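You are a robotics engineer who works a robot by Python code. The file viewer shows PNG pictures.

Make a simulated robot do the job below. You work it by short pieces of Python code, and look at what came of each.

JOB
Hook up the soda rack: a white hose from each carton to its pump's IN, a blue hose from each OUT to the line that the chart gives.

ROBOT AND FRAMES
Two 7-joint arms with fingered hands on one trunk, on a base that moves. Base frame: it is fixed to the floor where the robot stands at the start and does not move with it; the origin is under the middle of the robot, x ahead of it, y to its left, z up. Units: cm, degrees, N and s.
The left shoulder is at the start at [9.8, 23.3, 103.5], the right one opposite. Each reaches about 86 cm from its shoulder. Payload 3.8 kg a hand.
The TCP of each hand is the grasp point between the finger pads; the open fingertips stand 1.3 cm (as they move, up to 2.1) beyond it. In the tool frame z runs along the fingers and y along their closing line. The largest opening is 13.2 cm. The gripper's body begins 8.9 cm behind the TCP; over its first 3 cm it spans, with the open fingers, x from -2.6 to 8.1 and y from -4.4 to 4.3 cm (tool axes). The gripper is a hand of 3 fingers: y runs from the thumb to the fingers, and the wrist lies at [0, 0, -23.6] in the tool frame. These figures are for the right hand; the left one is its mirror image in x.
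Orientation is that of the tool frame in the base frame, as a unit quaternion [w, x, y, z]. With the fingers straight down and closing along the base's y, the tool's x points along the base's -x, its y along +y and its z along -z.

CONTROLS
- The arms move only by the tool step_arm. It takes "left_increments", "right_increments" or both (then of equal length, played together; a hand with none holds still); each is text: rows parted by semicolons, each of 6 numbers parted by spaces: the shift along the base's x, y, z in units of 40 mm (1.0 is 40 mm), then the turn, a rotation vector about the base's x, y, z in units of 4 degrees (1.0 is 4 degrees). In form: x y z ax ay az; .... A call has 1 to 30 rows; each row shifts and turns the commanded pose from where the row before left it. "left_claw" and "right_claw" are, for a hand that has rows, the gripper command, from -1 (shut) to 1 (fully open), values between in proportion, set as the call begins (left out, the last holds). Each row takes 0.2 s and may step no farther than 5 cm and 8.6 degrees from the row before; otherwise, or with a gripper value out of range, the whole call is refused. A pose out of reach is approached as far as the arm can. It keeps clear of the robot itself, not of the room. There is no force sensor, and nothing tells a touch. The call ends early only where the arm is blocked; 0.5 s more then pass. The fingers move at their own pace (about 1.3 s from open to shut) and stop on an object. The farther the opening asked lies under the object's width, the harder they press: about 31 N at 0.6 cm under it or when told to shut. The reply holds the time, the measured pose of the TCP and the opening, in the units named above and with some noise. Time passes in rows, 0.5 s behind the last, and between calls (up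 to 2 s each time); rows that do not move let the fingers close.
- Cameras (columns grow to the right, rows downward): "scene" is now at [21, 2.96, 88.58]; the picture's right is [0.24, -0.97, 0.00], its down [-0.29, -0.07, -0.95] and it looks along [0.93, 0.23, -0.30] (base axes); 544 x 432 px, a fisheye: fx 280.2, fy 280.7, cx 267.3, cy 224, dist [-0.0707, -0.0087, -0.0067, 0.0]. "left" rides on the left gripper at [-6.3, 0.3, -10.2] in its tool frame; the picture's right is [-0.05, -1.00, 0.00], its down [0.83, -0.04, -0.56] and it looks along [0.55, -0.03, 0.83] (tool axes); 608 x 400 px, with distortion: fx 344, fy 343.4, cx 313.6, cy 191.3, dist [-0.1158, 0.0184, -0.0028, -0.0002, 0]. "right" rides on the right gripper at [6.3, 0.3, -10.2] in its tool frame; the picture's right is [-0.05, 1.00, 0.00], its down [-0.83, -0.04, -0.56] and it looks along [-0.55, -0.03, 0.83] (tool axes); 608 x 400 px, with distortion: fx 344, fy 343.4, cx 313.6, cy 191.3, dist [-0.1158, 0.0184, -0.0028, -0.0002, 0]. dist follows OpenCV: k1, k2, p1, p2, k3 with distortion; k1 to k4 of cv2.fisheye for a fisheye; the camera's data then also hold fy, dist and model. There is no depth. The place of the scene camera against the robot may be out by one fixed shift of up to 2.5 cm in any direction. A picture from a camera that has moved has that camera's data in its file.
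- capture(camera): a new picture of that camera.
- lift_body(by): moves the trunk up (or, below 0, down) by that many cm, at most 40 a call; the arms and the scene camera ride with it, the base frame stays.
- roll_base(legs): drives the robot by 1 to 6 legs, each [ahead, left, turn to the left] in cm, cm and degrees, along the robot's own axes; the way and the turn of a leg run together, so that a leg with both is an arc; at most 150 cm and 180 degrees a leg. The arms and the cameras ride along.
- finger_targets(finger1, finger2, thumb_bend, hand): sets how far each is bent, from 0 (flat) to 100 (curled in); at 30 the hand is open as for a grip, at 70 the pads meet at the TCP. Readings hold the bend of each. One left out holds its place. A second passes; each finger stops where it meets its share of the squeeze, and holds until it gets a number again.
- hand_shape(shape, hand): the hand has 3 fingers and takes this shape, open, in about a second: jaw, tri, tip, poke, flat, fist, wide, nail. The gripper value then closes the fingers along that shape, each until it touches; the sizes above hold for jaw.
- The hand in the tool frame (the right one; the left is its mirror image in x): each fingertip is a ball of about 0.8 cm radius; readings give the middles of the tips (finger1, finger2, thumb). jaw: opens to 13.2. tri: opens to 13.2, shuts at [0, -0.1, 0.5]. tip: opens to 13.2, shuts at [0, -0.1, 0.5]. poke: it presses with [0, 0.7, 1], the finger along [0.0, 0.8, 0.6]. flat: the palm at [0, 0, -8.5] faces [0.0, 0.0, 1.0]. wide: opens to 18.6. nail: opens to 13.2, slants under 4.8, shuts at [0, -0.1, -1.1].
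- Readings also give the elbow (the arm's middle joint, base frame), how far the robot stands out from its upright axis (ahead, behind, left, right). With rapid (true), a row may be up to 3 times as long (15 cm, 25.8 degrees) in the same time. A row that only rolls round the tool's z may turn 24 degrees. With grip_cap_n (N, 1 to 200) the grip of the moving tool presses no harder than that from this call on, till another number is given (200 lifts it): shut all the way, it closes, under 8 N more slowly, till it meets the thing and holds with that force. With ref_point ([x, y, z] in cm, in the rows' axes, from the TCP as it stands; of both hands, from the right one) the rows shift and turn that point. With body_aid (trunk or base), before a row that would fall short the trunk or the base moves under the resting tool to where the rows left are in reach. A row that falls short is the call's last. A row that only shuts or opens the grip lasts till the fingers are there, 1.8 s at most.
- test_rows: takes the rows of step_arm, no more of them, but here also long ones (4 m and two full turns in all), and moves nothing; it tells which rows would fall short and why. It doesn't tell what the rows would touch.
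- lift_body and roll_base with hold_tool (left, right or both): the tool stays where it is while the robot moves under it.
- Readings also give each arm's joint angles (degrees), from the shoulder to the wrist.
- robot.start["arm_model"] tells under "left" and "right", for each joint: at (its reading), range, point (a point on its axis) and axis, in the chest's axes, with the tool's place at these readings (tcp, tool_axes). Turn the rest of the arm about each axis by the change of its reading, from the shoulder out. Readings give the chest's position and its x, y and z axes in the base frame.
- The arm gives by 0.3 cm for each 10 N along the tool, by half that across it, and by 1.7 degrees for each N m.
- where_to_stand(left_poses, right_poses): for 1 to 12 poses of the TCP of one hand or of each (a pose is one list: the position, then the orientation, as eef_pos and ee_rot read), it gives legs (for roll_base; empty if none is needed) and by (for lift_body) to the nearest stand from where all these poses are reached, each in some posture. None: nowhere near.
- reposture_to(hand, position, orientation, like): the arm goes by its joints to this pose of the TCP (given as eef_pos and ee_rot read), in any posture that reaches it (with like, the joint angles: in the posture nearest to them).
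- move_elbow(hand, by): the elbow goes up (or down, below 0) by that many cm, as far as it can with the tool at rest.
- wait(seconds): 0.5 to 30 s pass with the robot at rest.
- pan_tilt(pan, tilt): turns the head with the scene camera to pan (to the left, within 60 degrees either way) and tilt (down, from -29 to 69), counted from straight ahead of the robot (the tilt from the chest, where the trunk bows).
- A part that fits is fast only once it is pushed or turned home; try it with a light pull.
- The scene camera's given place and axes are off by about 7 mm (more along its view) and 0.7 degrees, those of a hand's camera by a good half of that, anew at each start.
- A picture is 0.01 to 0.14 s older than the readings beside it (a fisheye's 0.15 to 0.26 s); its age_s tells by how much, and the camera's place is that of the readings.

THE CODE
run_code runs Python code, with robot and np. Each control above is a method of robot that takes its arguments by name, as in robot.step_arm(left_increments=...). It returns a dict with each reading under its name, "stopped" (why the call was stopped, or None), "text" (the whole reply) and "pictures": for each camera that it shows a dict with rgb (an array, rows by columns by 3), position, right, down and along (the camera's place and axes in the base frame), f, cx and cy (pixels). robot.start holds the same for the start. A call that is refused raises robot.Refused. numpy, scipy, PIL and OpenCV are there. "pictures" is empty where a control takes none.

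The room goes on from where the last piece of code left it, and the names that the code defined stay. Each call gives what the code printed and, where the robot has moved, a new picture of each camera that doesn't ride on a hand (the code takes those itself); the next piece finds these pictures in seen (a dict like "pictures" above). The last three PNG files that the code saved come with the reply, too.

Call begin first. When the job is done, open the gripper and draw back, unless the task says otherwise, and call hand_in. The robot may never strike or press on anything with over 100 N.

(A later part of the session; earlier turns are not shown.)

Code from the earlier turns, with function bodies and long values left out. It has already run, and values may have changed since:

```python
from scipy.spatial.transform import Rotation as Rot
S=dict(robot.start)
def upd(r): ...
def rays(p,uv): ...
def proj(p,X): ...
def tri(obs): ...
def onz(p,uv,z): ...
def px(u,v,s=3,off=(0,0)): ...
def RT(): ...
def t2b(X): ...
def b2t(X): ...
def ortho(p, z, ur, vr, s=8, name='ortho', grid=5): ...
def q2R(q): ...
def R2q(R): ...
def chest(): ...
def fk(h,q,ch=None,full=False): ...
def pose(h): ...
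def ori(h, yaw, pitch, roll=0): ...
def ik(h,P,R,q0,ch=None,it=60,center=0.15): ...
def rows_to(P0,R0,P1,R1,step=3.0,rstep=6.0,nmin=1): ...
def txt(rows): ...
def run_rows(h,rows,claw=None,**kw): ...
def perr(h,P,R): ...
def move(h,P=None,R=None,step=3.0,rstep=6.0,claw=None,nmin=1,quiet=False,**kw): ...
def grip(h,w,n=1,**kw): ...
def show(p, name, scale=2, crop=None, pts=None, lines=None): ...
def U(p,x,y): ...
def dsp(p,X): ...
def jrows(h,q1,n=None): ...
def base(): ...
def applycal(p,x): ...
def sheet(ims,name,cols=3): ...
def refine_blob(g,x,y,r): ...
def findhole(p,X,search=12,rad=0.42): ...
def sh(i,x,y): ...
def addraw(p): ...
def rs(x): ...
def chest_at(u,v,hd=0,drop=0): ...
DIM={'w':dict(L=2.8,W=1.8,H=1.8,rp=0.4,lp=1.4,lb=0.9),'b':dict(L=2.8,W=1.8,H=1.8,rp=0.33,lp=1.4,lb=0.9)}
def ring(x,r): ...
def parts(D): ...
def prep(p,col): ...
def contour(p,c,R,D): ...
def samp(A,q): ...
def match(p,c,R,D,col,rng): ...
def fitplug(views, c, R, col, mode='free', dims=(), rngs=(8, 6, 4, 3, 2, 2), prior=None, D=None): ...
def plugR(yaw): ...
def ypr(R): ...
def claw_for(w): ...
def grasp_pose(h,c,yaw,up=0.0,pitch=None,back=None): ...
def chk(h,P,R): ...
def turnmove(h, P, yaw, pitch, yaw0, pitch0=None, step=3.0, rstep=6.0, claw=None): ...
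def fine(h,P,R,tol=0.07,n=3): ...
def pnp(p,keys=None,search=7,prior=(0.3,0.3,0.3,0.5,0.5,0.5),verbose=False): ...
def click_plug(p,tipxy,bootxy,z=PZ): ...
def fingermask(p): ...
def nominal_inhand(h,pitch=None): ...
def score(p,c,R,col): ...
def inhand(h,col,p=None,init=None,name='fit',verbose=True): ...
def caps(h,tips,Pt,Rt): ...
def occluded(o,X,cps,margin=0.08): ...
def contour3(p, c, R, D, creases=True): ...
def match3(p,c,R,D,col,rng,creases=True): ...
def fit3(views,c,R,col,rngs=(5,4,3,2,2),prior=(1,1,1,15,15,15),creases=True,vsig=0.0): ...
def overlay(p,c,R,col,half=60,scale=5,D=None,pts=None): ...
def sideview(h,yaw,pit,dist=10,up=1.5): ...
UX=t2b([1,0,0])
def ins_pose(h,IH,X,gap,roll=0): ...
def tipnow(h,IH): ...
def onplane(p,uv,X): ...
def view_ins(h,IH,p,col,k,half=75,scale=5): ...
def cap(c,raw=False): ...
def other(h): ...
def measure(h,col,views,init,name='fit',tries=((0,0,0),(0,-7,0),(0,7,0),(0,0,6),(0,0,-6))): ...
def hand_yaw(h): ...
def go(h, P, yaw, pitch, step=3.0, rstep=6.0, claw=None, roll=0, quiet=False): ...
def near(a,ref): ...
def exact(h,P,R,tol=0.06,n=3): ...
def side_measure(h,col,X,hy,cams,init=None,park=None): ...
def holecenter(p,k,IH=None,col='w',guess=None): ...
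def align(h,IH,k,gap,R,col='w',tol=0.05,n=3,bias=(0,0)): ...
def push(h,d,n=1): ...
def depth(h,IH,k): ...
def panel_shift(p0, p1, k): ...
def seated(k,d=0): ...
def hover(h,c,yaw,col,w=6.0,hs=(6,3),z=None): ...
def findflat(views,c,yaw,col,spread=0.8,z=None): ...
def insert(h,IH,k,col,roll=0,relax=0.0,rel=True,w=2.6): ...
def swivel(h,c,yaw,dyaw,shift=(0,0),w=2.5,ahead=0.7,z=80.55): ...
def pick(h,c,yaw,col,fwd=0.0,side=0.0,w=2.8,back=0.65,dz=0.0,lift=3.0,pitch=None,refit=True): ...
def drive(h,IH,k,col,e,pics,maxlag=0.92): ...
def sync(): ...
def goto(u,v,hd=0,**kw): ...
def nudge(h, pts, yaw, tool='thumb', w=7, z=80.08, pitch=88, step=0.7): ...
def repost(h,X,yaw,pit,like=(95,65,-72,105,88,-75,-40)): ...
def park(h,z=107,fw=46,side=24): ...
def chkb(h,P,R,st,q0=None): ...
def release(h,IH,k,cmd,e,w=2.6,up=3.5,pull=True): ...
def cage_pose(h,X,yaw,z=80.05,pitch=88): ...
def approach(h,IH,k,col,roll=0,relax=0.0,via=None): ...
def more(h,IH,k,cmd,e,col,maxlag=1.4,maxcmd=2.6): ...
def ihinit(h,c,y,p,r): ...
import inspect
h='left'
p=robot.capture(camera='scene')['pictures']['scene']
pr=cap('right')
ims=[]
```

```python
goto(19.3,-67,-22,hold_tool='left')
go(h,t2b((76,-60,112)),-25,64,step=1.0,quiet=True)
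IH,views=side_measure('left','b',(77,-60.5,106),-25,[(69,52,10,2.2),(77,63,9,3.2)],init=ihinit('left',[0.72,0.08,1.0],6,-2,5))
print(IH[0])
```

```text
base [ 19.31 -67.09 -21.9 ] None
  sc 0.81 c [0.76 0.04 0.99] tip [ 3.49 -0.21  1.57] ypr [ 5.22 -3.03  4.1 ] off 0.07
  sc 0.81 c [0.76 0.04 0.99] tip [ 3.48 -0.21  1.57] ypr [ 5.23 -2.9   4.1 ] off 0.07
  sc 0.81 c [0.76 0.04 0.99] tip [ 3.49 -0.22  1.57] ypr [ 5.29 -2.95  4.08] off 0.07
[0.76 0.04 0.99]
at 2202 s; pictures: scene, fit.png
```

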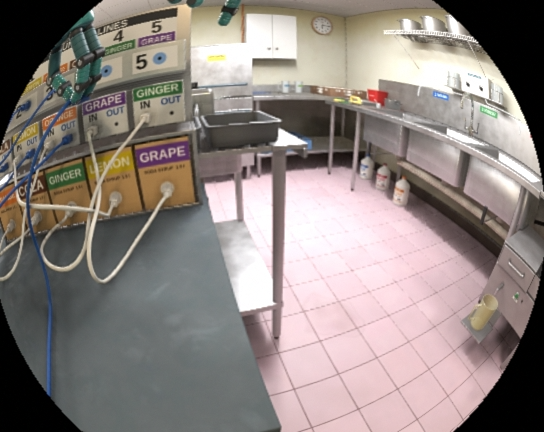

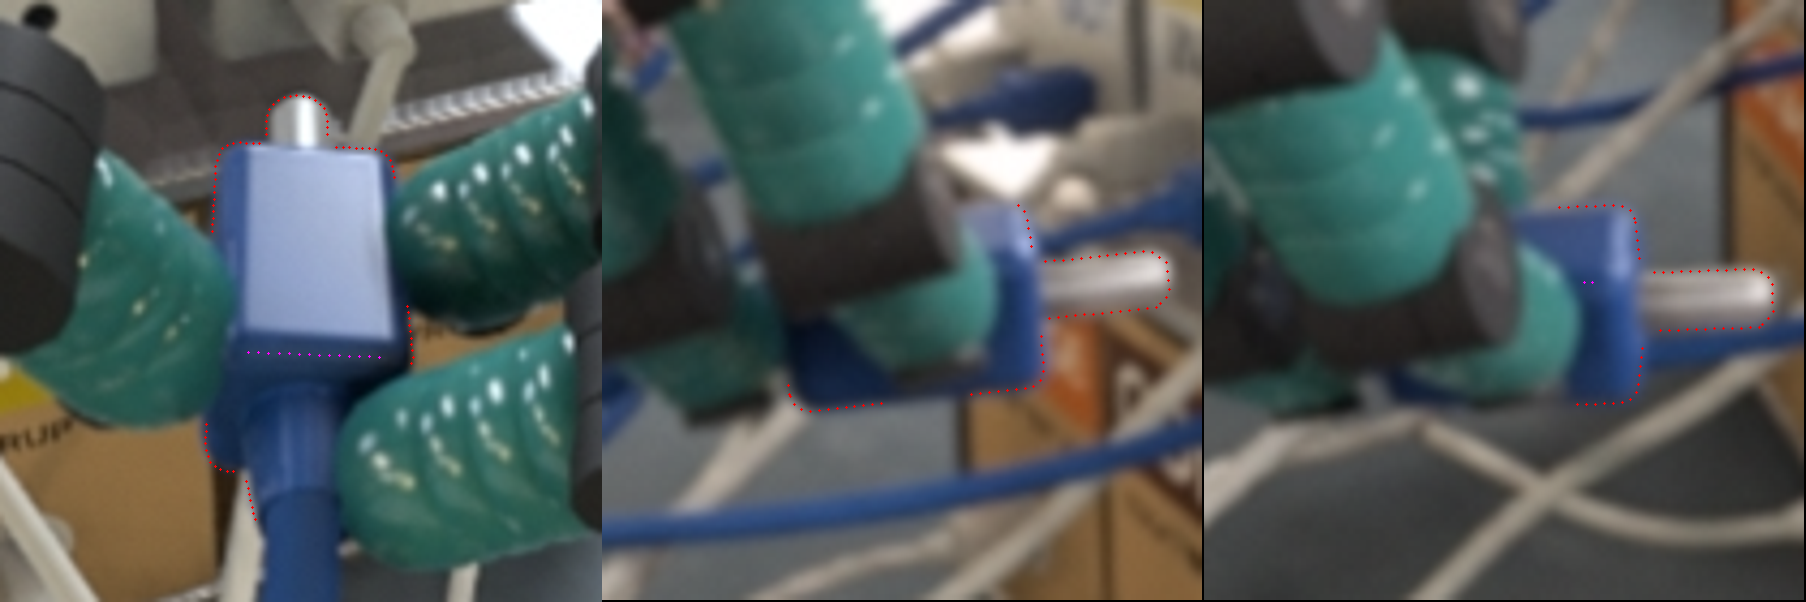

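```python
park('right',z=112)
goto(19.3,-72.6,-22,hold_tool='left')
go(h,t2b((84,-61.6,103)),-8,75,step=1.0,quiet=True)
ok,cmd,e=insert('left',IH,'O4','b',w=2.4)
print(ok,cmd,e)
```

```text
base [ 19.43 -72.61 -22.2 ] None
  gap 1.30  dv -0.01 dz 0.03 | hole off [-0.07 -0.06] r 0.35 con 88 n 45
  gap 0.54  dv 0.01 dz 0.07 | hole off [-0.05  0.03] r 0.36 con 92 n 22
  gap 0.51  dv 0.02 dz -0.06 | hole off [0.02 0.05] r 0.36 con 90 n 28
  cmd 0.10 [ 0.09 -0.07  0.06]
  cmd 0.50 [ 0.41 -0.04  0.07]
  cmd 0.80 [ 0.66 -0.03 -0.08]
  cmd 1.10 [ 0.9   0.02 -0.05]
  cmd 1.40 [ 0.87  0.03 -0.05]
  cmd 1.70 [ 1.39  0.02 -0.04]
  cmd 2.00 [ 1.45 -0.05 -0.08]
  cmd 2.30 [ 1.47 -0.07 -0.08]
  after light pull [1.37 0.04 0.01]
True 2.3 [ 1.47 -0.07 -0.08]
at 2222 s; pictures: scene, ins.png
```

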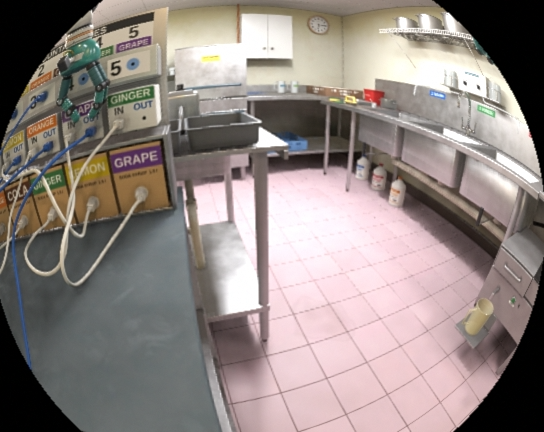

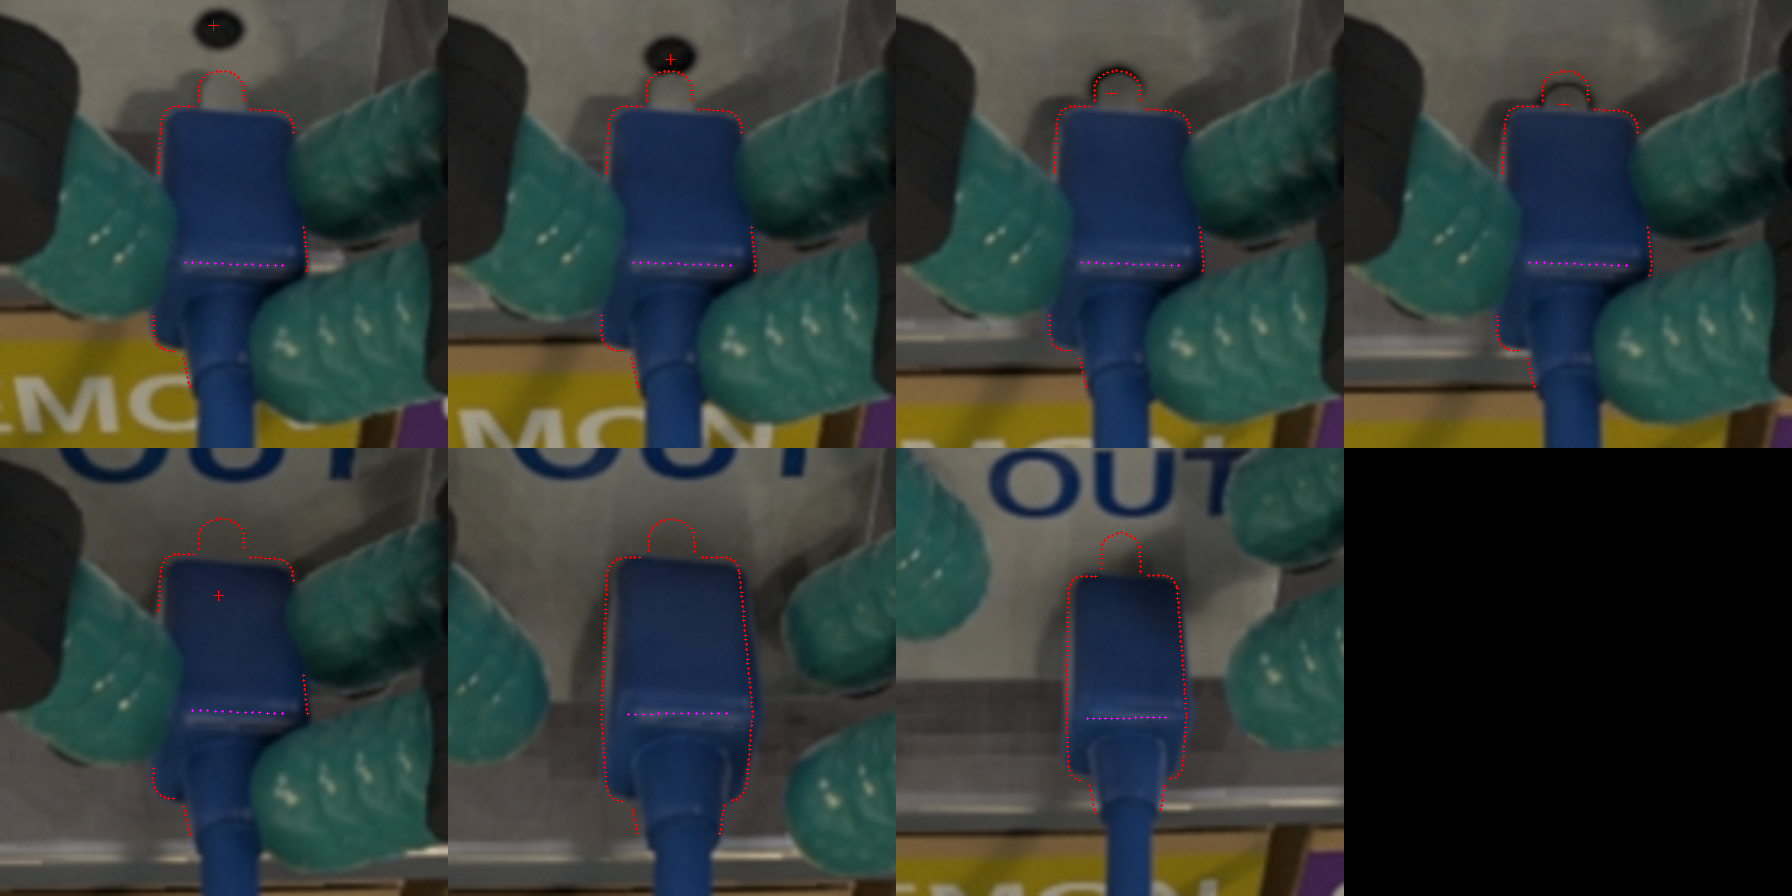

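```python
go(h,t2b((76,-61.6,111)),-8,75,step=1.5,quiet=True)
park('left',z=116)
goto(10,-50,0)
p=robot.capture(camera='scene')['pictures']['scene']
sheet([show(p,None,2)],'w',1)
goto(10,10,0)
```

```text
base [  9.72 -49.94   0.  ] None
base [9.72 9.3  0.2 ] None
at 2235 s; pictures: scene, w.png
```

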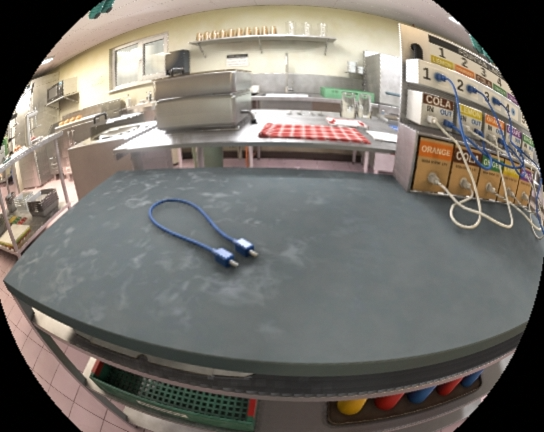

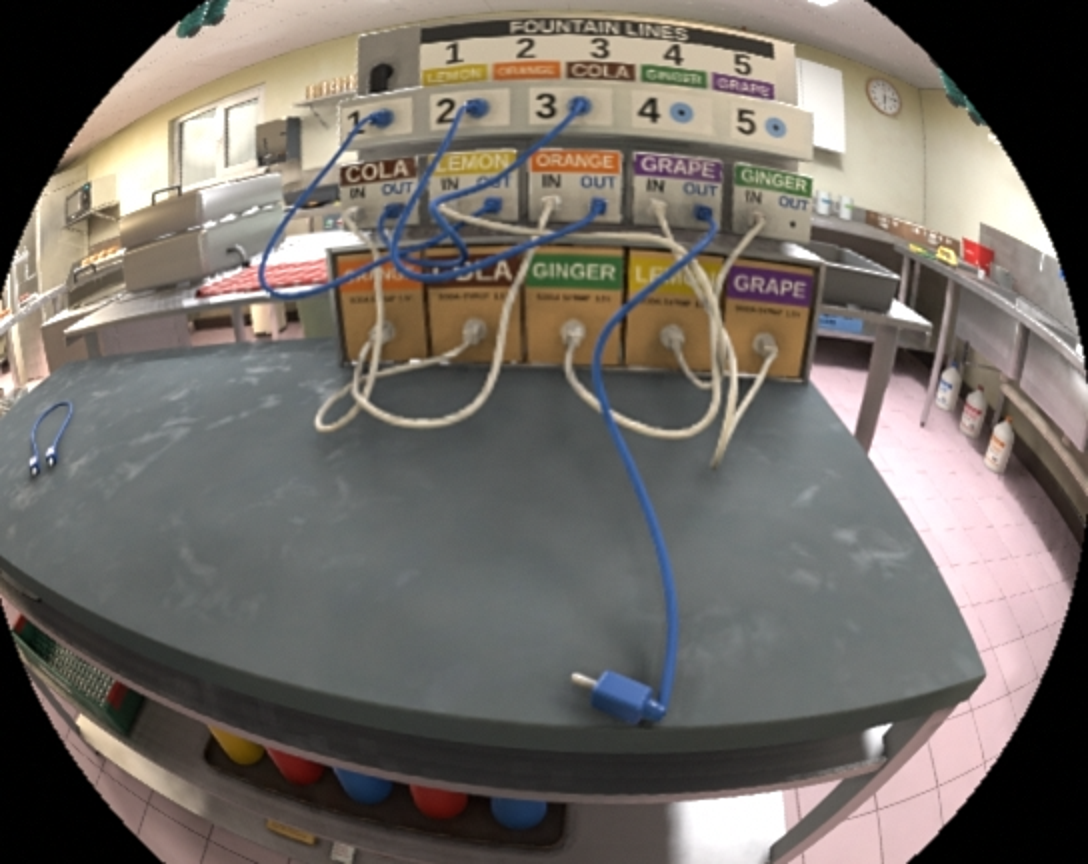

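```python
goto(5,-60,0)
p=robot.capture(camera='scene')['pictures']['scene']
p=cap('scene')
sheet([show(p,None,2)],'w',1)
```

```text
base [  5.65 -60.16   0.6 ] None
at 2242 s; pictures: scene, w.png
```

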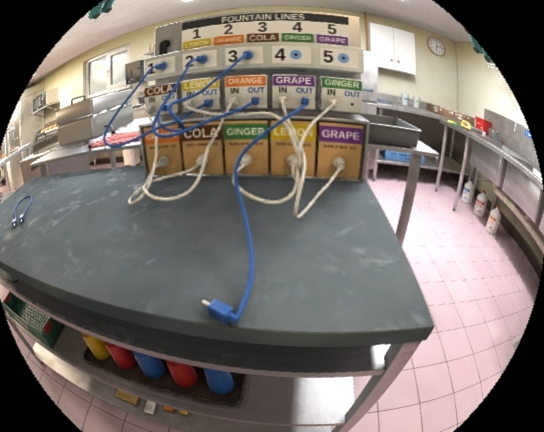

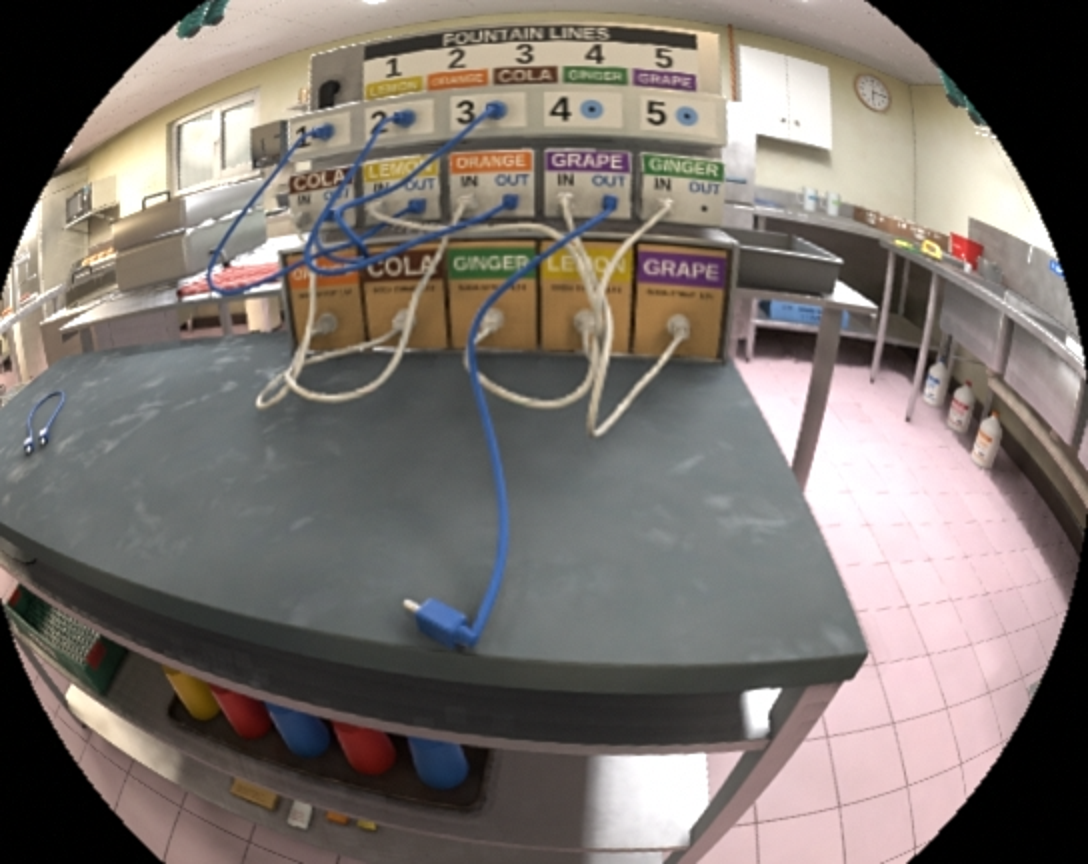

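```python
c,yaw=click_plug(p,(405,603),(475,637))
go(h,t2b((50,-50,102)),yaw,75,claw=claw_for(6),quiet=True)
pl=cap('left')
sheet([show(pl,None,2)],'w',1)
print(S['left_joint angles'])
```

```text
click [ 48.79 -52.29  80.  ] 66.1 len 4.86
[101.8, 43.4, -76.0, 100.9, 91.1, -100.3, 53.9]
at 2245 s; pictures: scene, w.png
```

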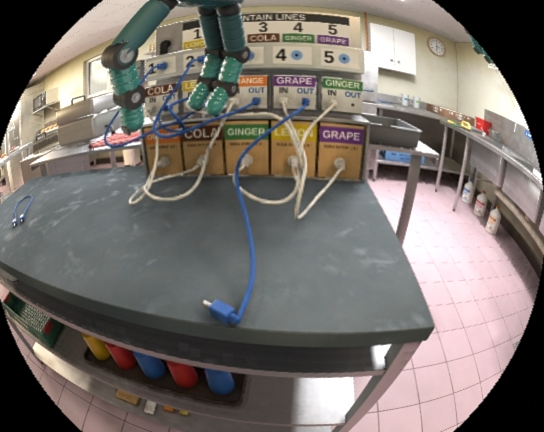

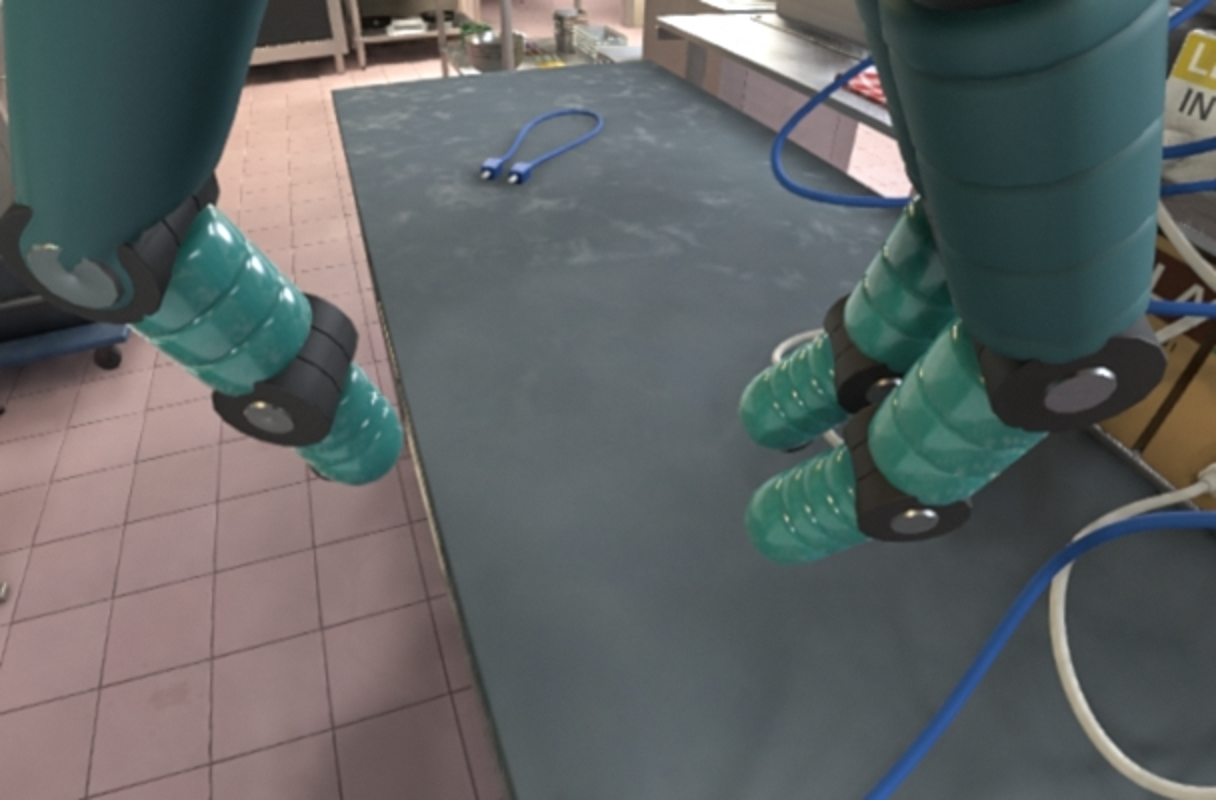

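```python
P,R=grasp_pose(h,c,yaw,9)
go(h,P,yaw,75,quiet=True)
pl=cap('left');ps=cap('scene')
sheet([show(pl,None,1.6),show(ps,None,3,(130,150,400,380))],'w',2)
```

```text
at 2246 s; pictures: scene, w.png
```

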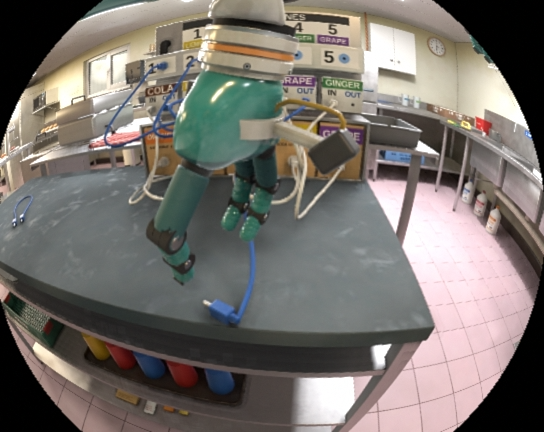

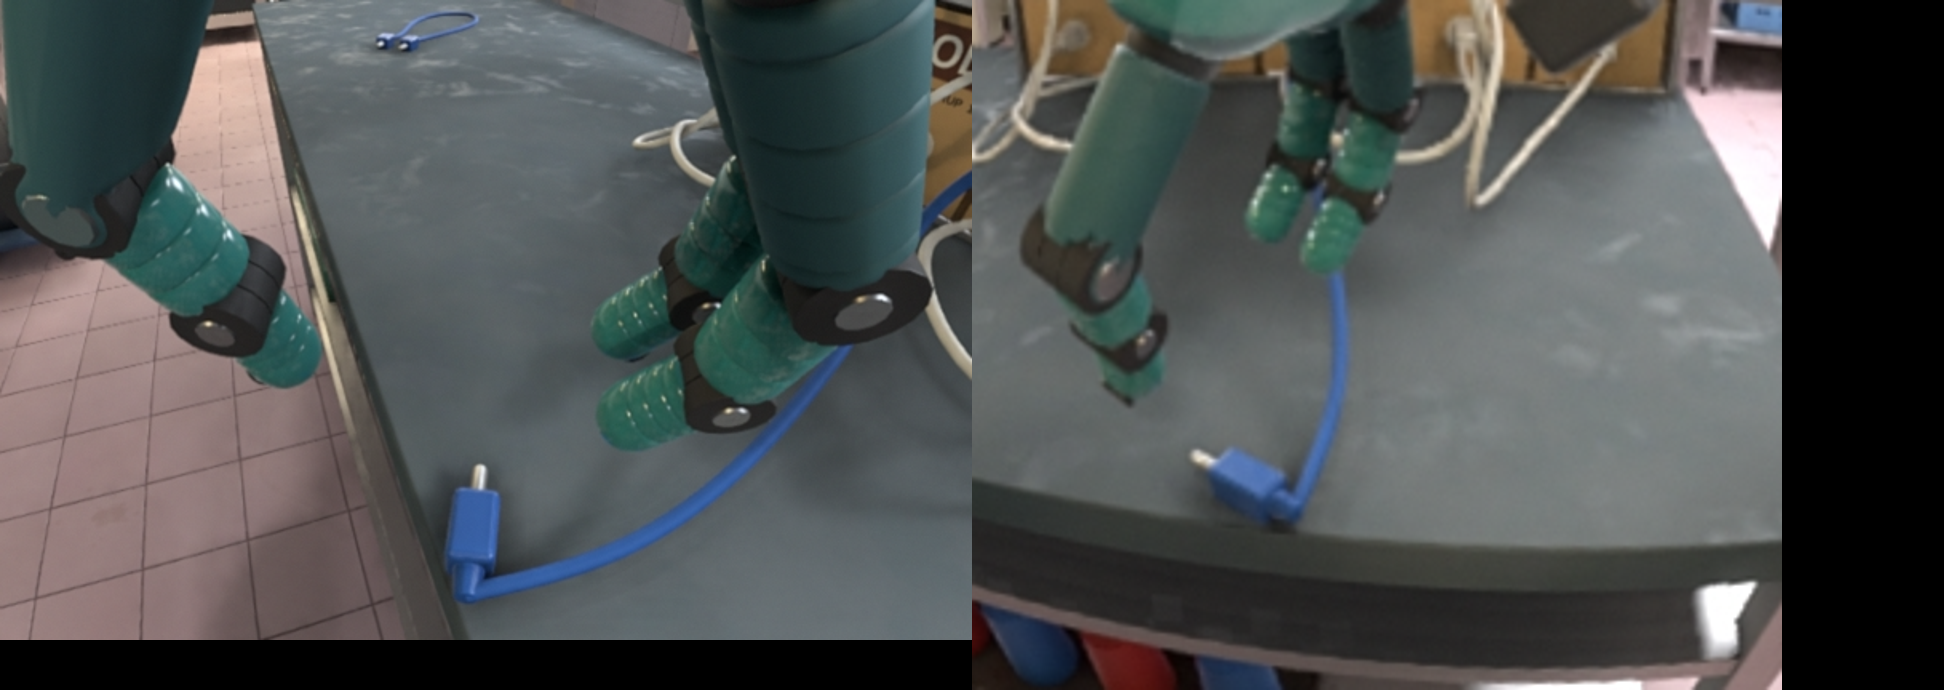

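```python
c,Rp,yaw=hover(h,c,yaw,'b')
print(b2t(c),yaw)
```

```text
view [ 49.5  -52.21  80.  ] [63.24  0.05  0.2 ] sc 0.81
  view [ 49.48 -52.28  80.  ] [62.96  0.01 -2.7 ] sc 0.77
q [88.2, 32.3, -87.8, 96.5, 74.8, -86.8, 60.2]
[ 49.49 -52.24  80.  ] 63.099122202312
at 2249 s; pictures: scene, fit.png
```

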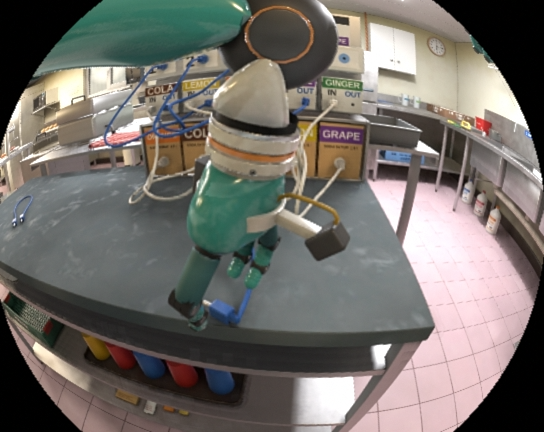

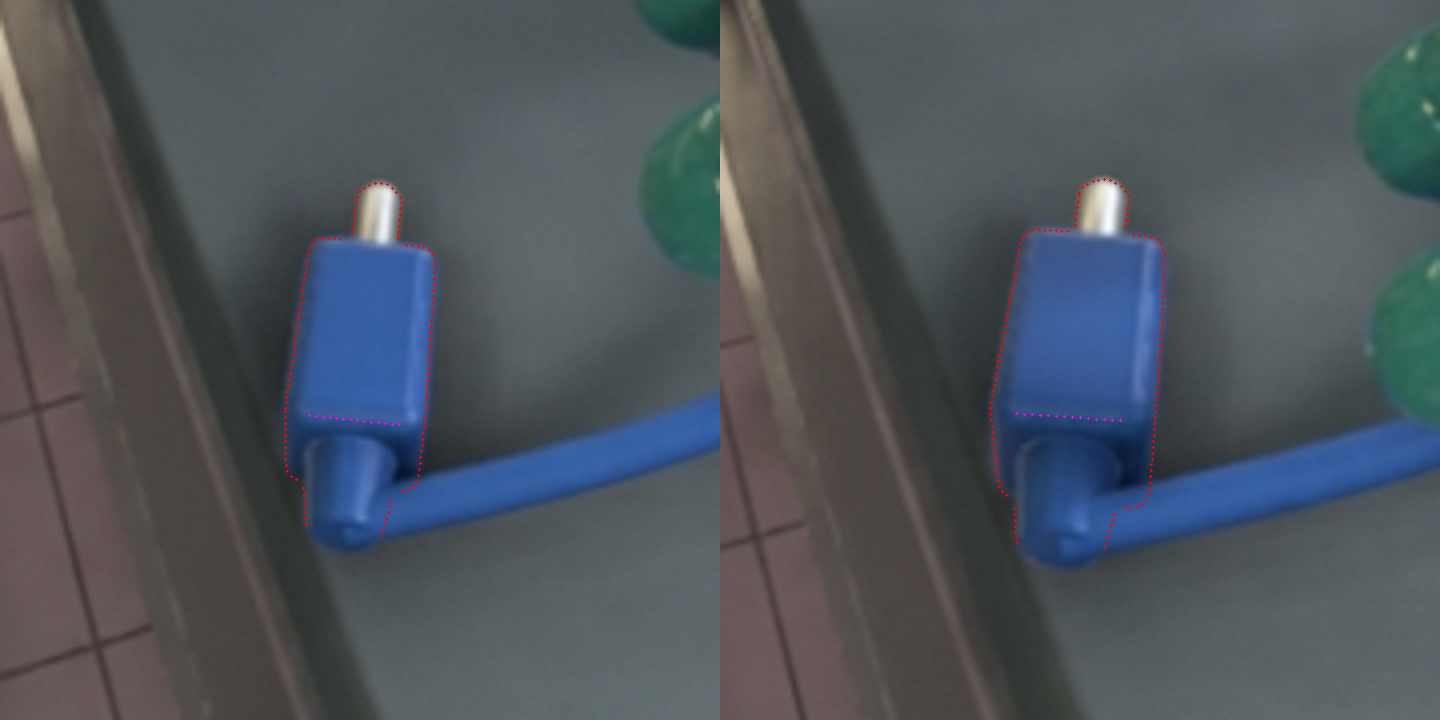

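```python
vs=pick('left',c,yaw,'b',back=-0.3,lift=1.5)
```

```text
view [ 49.95 -53.43  79.99] [43.32  2.27 18.06] sc 0.13
  correction (fwd,left,up) [-0.48 -1.08 -0.  ] yaw -19.8
  view [ 49.72 -54.09  79.98] [50.47 -0.3   3.61] sc 0.11
  correction (fwd,left,up) [-0.76 -0.28 -0.09] yaw 7.2
  view [ 49.47 -54.44  80.06] [53.64 -0.03  0.71] sc 0.15
  correction (fwd,left,up) [-0.31 -0.02  0.03] yaw 3.2
closed [[-1.2, 0.45, 0.22], [1.25, 0.13, 0.19], [0.01, 0.17, -0.11]] 0.01
at 2257 s; pictures: scene, pick.png
```

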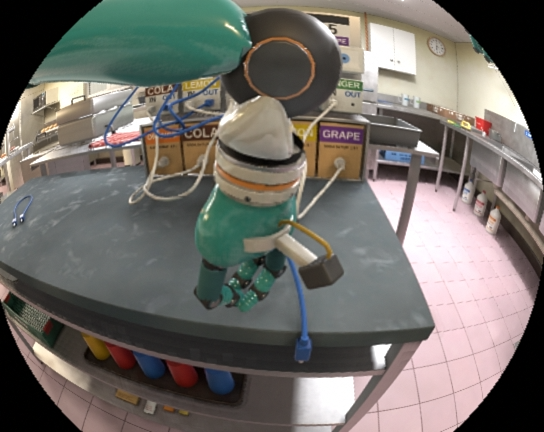

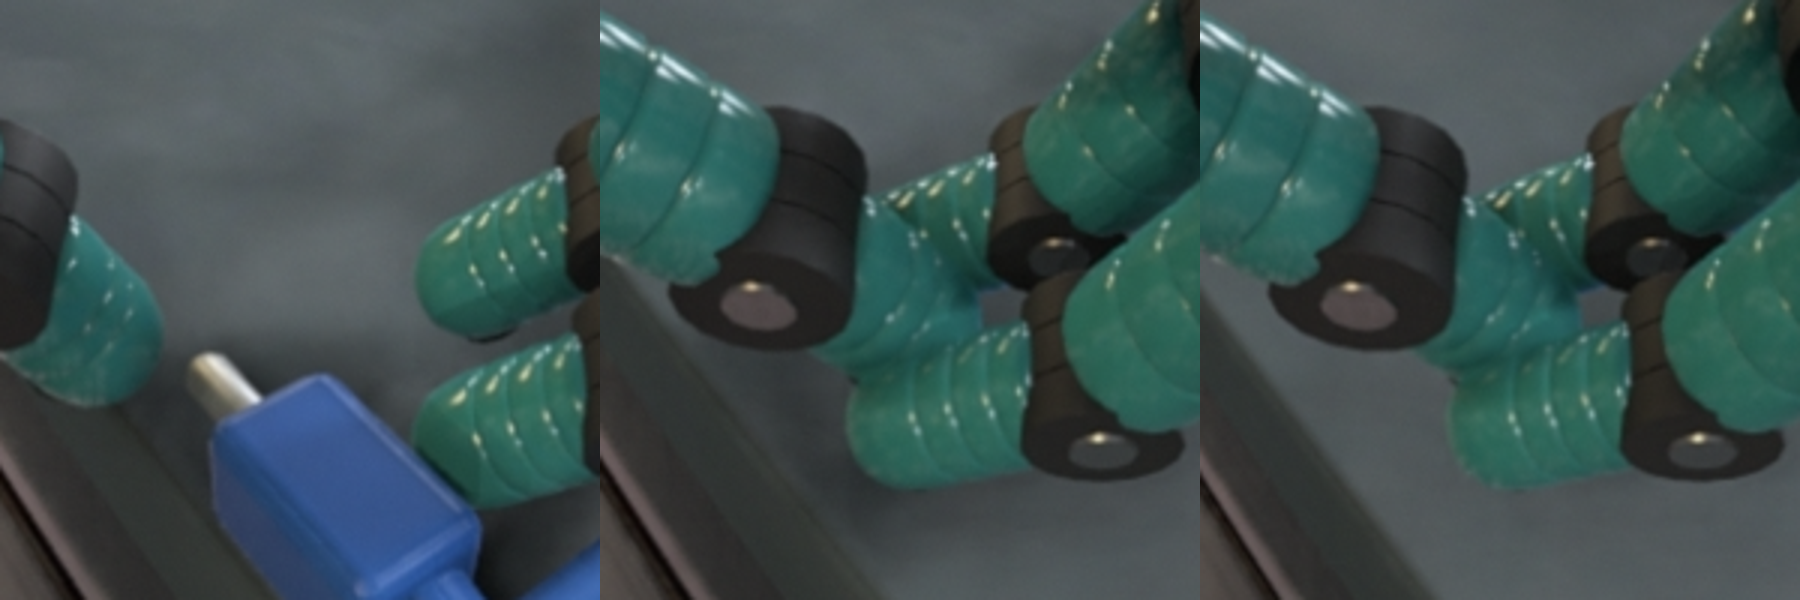

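```python
move(h,pose(h)[0]+[0,0,8],None,step=1.5,quiet=True)
go(h,t2b((44,-50,98)),0,75,claw=claw_for(6),quiet=True)
upd(robot.wait(seconds=2))
pl=cap('left');ps=cap('scene')
sheet([show(pl,None,1.5),show(ps,None,1.9)],'w',2)
```

```text
at 2263 s; pictures: scene
```

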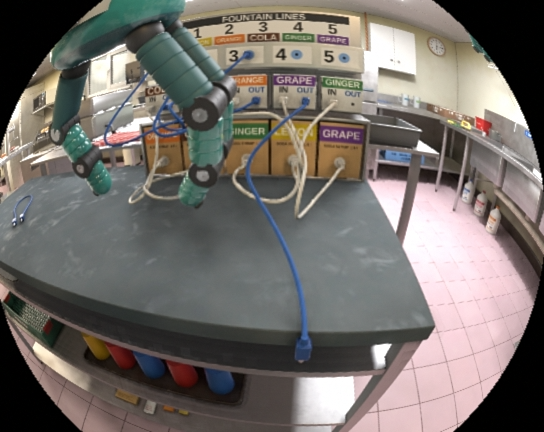

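```python
import os
print(os.getcwd())
sheet([show(pl,None,1.5),show(ps,None,5,(220,240,400,400))],'w2',2)
```

```text
/workdir/runs/start0
at 2263 s; pictures: w2.png
```

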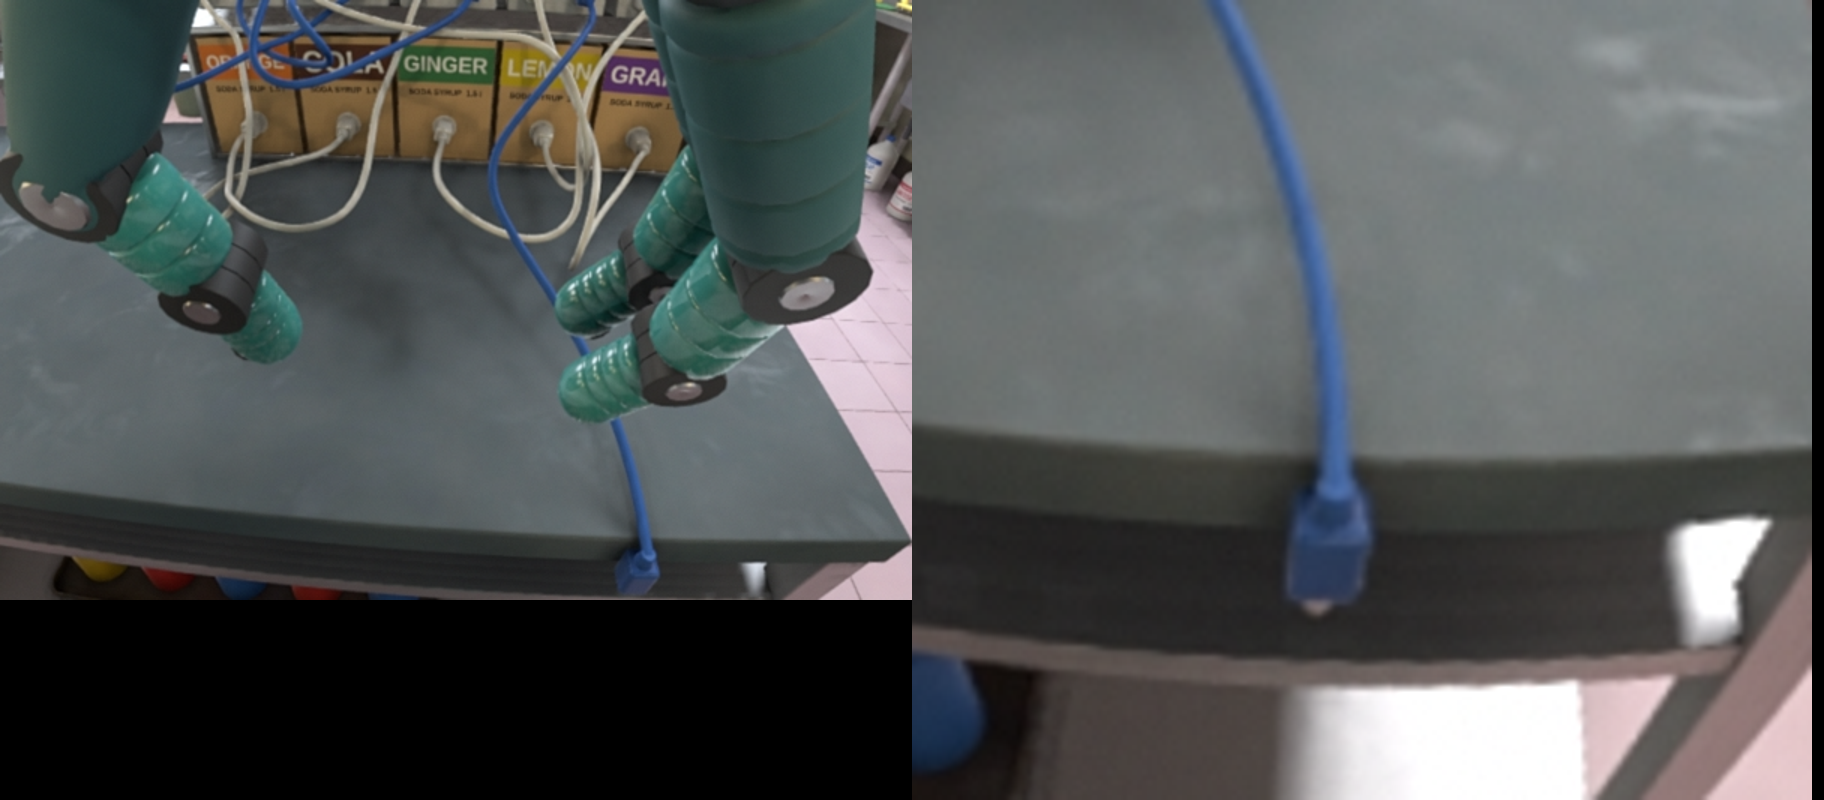

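```python
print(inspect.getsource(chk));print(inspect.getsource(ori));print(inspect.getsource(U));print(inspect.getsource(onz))
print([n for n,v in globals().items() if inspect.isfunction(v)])
for st in [(-10,-74,0),(-18,-74,0),(-25,-74,0),(-18,-80,0)]:
    for pt in (15,25):
        print(st,pt,[chkb('left',t2b((u,-62,z)),ori('left',0,pt),st) for u,z in((36,78),(44,76))])
```

```text
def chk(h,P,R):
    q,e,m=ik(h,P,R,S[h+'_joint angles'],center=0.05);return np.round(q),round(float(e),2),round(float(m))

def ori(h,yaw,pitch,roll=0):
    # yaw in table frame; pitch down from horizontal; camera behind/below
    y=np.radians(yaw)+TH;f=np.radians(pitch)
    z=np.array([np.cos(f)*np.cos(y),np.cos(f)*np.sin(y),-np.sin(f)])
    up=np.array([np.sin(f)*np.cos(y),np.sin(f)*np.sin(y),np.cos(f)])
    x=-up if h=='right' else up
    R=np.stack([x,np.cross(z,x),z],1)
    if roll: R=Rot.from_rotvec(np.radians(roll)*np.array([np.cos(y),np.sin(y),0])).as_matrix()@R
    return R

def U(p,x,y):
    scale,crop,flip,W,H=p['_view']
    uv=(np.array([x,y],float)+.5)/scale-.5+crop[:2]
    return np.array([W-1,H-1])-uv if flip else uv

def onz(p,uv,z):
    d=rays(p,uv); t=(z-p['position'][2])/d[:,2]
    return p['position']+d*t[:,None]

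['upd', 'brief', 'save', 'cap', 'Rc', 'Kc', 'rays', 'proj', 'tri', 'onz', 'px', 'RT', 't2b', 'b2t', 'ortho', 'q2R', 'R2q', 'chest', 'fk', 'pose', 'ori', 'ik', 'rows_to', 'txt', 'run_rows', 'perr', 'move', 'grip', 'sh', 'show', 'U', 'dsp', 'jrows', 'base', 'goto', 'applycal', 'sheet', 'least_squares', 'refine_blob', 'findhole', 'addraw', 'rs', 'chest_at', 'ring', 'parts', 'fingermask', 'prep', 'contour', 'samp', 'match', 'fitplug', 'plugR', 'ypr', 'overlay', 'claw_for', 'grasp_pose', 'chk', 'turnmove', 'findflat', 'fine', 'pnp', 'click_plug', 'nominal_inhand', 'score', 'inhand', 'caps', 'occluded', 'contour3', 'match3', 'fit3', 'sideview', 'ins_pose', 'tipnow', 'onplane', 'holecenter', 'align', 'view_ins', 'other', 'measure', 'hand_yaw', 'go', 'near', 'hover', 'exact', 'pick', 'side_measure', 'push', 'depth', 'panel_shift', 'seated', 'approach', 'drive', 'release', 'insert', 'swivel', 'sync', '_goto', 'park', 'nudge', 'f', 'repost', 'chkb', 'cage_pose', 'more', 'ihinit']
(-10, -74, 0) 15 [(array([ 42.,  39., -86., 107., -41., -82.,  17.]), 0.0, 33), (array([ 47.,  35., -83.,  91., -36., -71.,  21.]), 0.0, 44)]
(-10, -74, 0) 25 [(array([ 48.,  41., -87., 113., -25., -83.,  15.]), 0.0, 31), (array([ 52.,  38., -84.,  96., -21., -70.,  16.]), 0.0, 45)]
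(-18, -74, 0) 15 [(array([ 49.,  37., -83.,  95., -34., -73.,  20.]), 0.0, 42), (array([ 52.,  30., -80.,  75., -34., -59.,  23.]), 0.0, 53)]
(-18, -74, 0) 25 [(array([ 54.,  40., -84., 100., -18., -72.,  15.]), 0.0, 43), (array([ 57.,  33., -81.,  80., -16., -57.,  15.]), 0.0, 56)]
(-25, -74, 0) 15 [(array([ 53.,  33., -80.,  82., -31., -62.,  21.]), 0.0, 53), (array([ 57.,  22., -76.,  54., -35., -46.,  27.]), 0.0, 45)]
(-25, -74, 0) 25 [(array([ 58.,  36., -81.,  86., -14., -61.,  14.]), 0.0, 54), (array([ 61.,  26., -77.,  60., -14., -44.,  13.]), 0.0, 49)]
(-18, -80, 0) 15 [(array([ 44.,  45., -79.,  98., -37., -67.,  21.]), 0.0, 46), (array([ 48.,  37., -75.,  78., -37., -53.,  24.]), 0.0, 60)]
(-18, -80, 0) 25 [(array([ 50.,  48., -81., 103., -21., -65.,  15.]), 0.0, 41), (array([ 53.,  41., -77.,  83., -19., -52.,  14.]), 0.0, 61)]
at 2263 s; pictures: none, as the robot has not moved
```

```python
goto(-15,-76,0)
go(h,t2b((33,-60,90)),0,50,quiet=False)
v1=cap('left')
go(h,t2b((34,-62,82)),0,25,quiet=False)
upd(robot.wait(seconds=0.5));v2=cap('left');ps=cap('scene')
sheet([show(v1,None,1.5),show(v2,None,1.5)],'w3',2)
```

```text
base [-14.86 -75.71   0.5 ] None
left at [ 32.9  -60.03  90.04] err [-0.1  -0.03  0.04] q [84.0, 60.2, -90.7, 127.2, 34.0, -73.4, 9.8]
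left at [ 34.15 -61.91  81.93] err [ 0.15  0.09 -0.07] q [66.7, 45.8, -100.1, 115.6, -13.4, -83.6, 25.8]
at 2269 s; pictures: scene, w3.png
```

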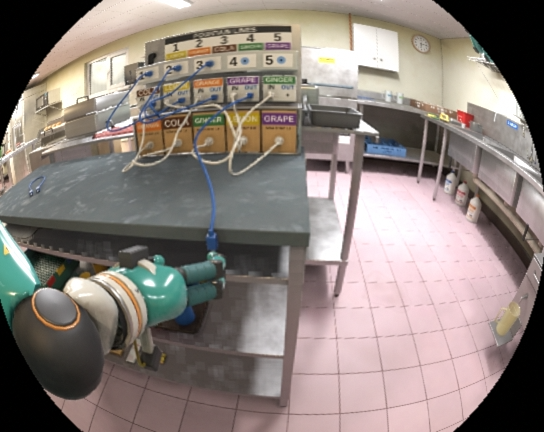

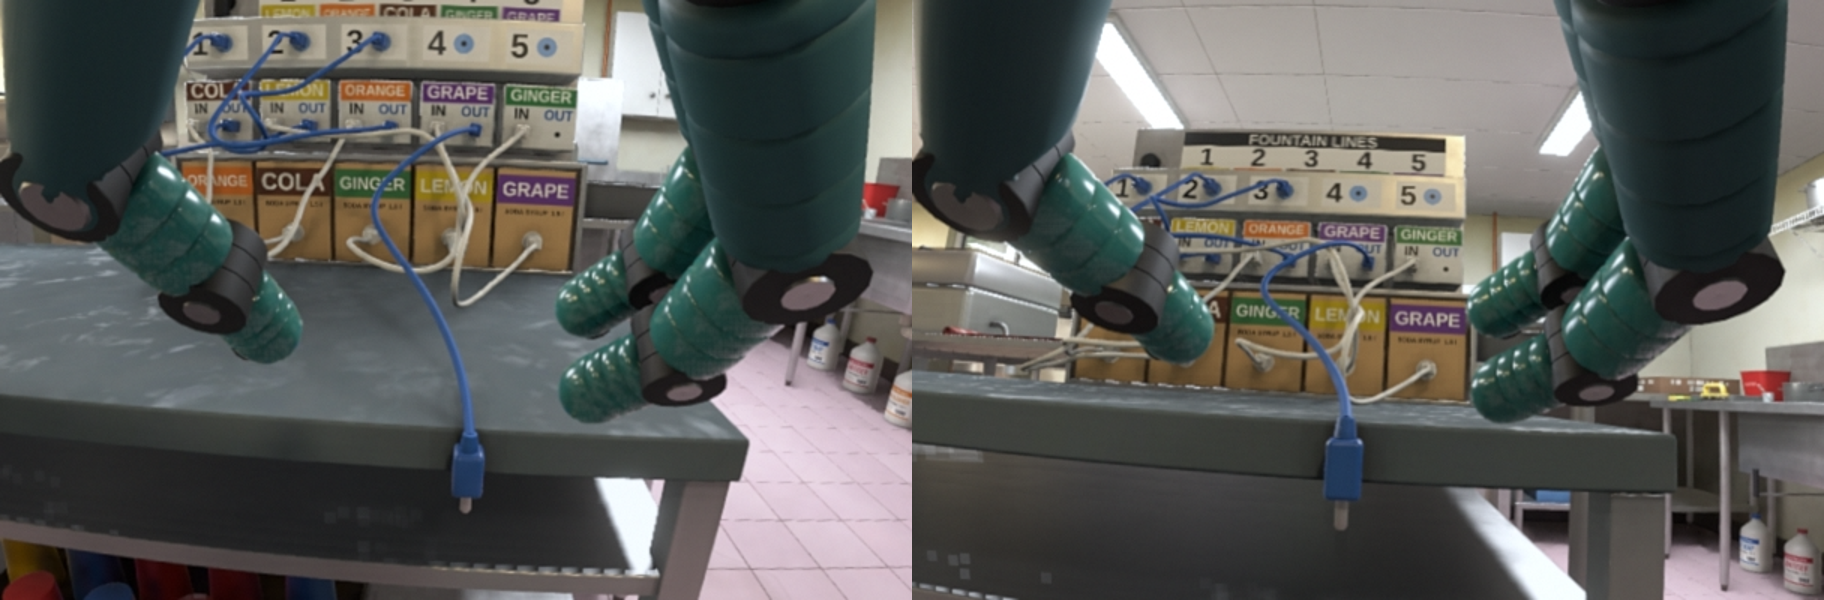

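```python
show(v1,None,1.5);show(v2,None,1.5)
def tri2(ps,xys):
    A=np.zeros((3,3));b=np.zeros(3)
    for p,xy in zip(ps,xys):
        d=rays(p,U(p,*xy))[0];d=d/np.linalg.norm(d);M=np.eye(3)-np.outer(d,d);A+=M;b+=M@np.array(p['position'])
    return np.linalg.solve(A,b)
tip=tri2([v1,v2],[(465,512),(429,528)]);bt=tri2([v1,v2],[(470,432),(434,417)])
print(b2t(tip),b2t(bt))
```

```text
[ 47.   -61.66  74.14] [ 47.38 -61.63  79.25]
at 2269 s; pictures: none, as the robot has not moved
```

```python
VW=[]
for X,yw,pt in [((41,-59.5,78.5),-18,27),((41,-63.5,78.5),18,27),((42,-61.6,78),0,22)]:
    go(h,t2b(X),yw,pt,step=1.5,quiet=True);upd(robot.wait(seconds=0.5));VW.append(cap('left'))
ax=(tip-bt)/np.linalg.norm(tip-bt);zp=-UX-(-UX@ax)*ax;zp/=np.linalg.norm(zp)
R0=np.stack([ax,np.cross(zp,ax),zp],1);c0=tip-2.795*ax
for p in VW: p['occ']=caps(h,p['tips'],*p['tool'])
res=[]
for spin in (0,30,60,90,-30,-60):
    c1,R1,sc,off=fit3(VW,c0,R0@Rot.from_rotvec(np.radians([spin,0,0])).as_matrix(),'b',rngs=(10,8,6,5,4,3,2,2),creases=False)
    res.append((sc,c1,R1));print(spin,round(sc,2),b2t(c1),b2t(R1[:,0]),b2t(R1[:,2]))
sc,c1,R1=max(res,key=lambda r:r[0])
sheet([overlay(p,c1,R1,'b',80,4) for p in VW],'w4',3)
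print(DIM['b'])
```

```text
0 0.64 [ 47.45 -61.63  76.83] [-0.  0. -1.] [-1.    0.02  0.  ]
30 0.54 [ 47.39 -61.65  76.84] [ 0.    0.01 -1.  ] [-0.76  0.65  0.  ]
60 0.54 [ 47.39 -61.64  76.84] [ 0.  0. -1.] [-0.71  0.71 -0.  ]
90 0.64 [ 47.45 -61.63  76.83] [-0.  0. -1.] [0.02 1.   0.  ]
-30 0.54 [ 47.39 -61.64  76.84] [ 0.  0. -1.] [-0.71 -0.7  -0.01]
-60 0.54 [ 47.39 -61.66  76.84] [ 0.    0.01 -1.  ] [-0.64 -0.77 -0.01]
{'L': 2.72, 'W': 1.64, 'H': 1.64, 'rp': 0.31, 'lp': 1.435, 'lb': 0.9}
at 2275 s; pictures: scene, w4.png
```

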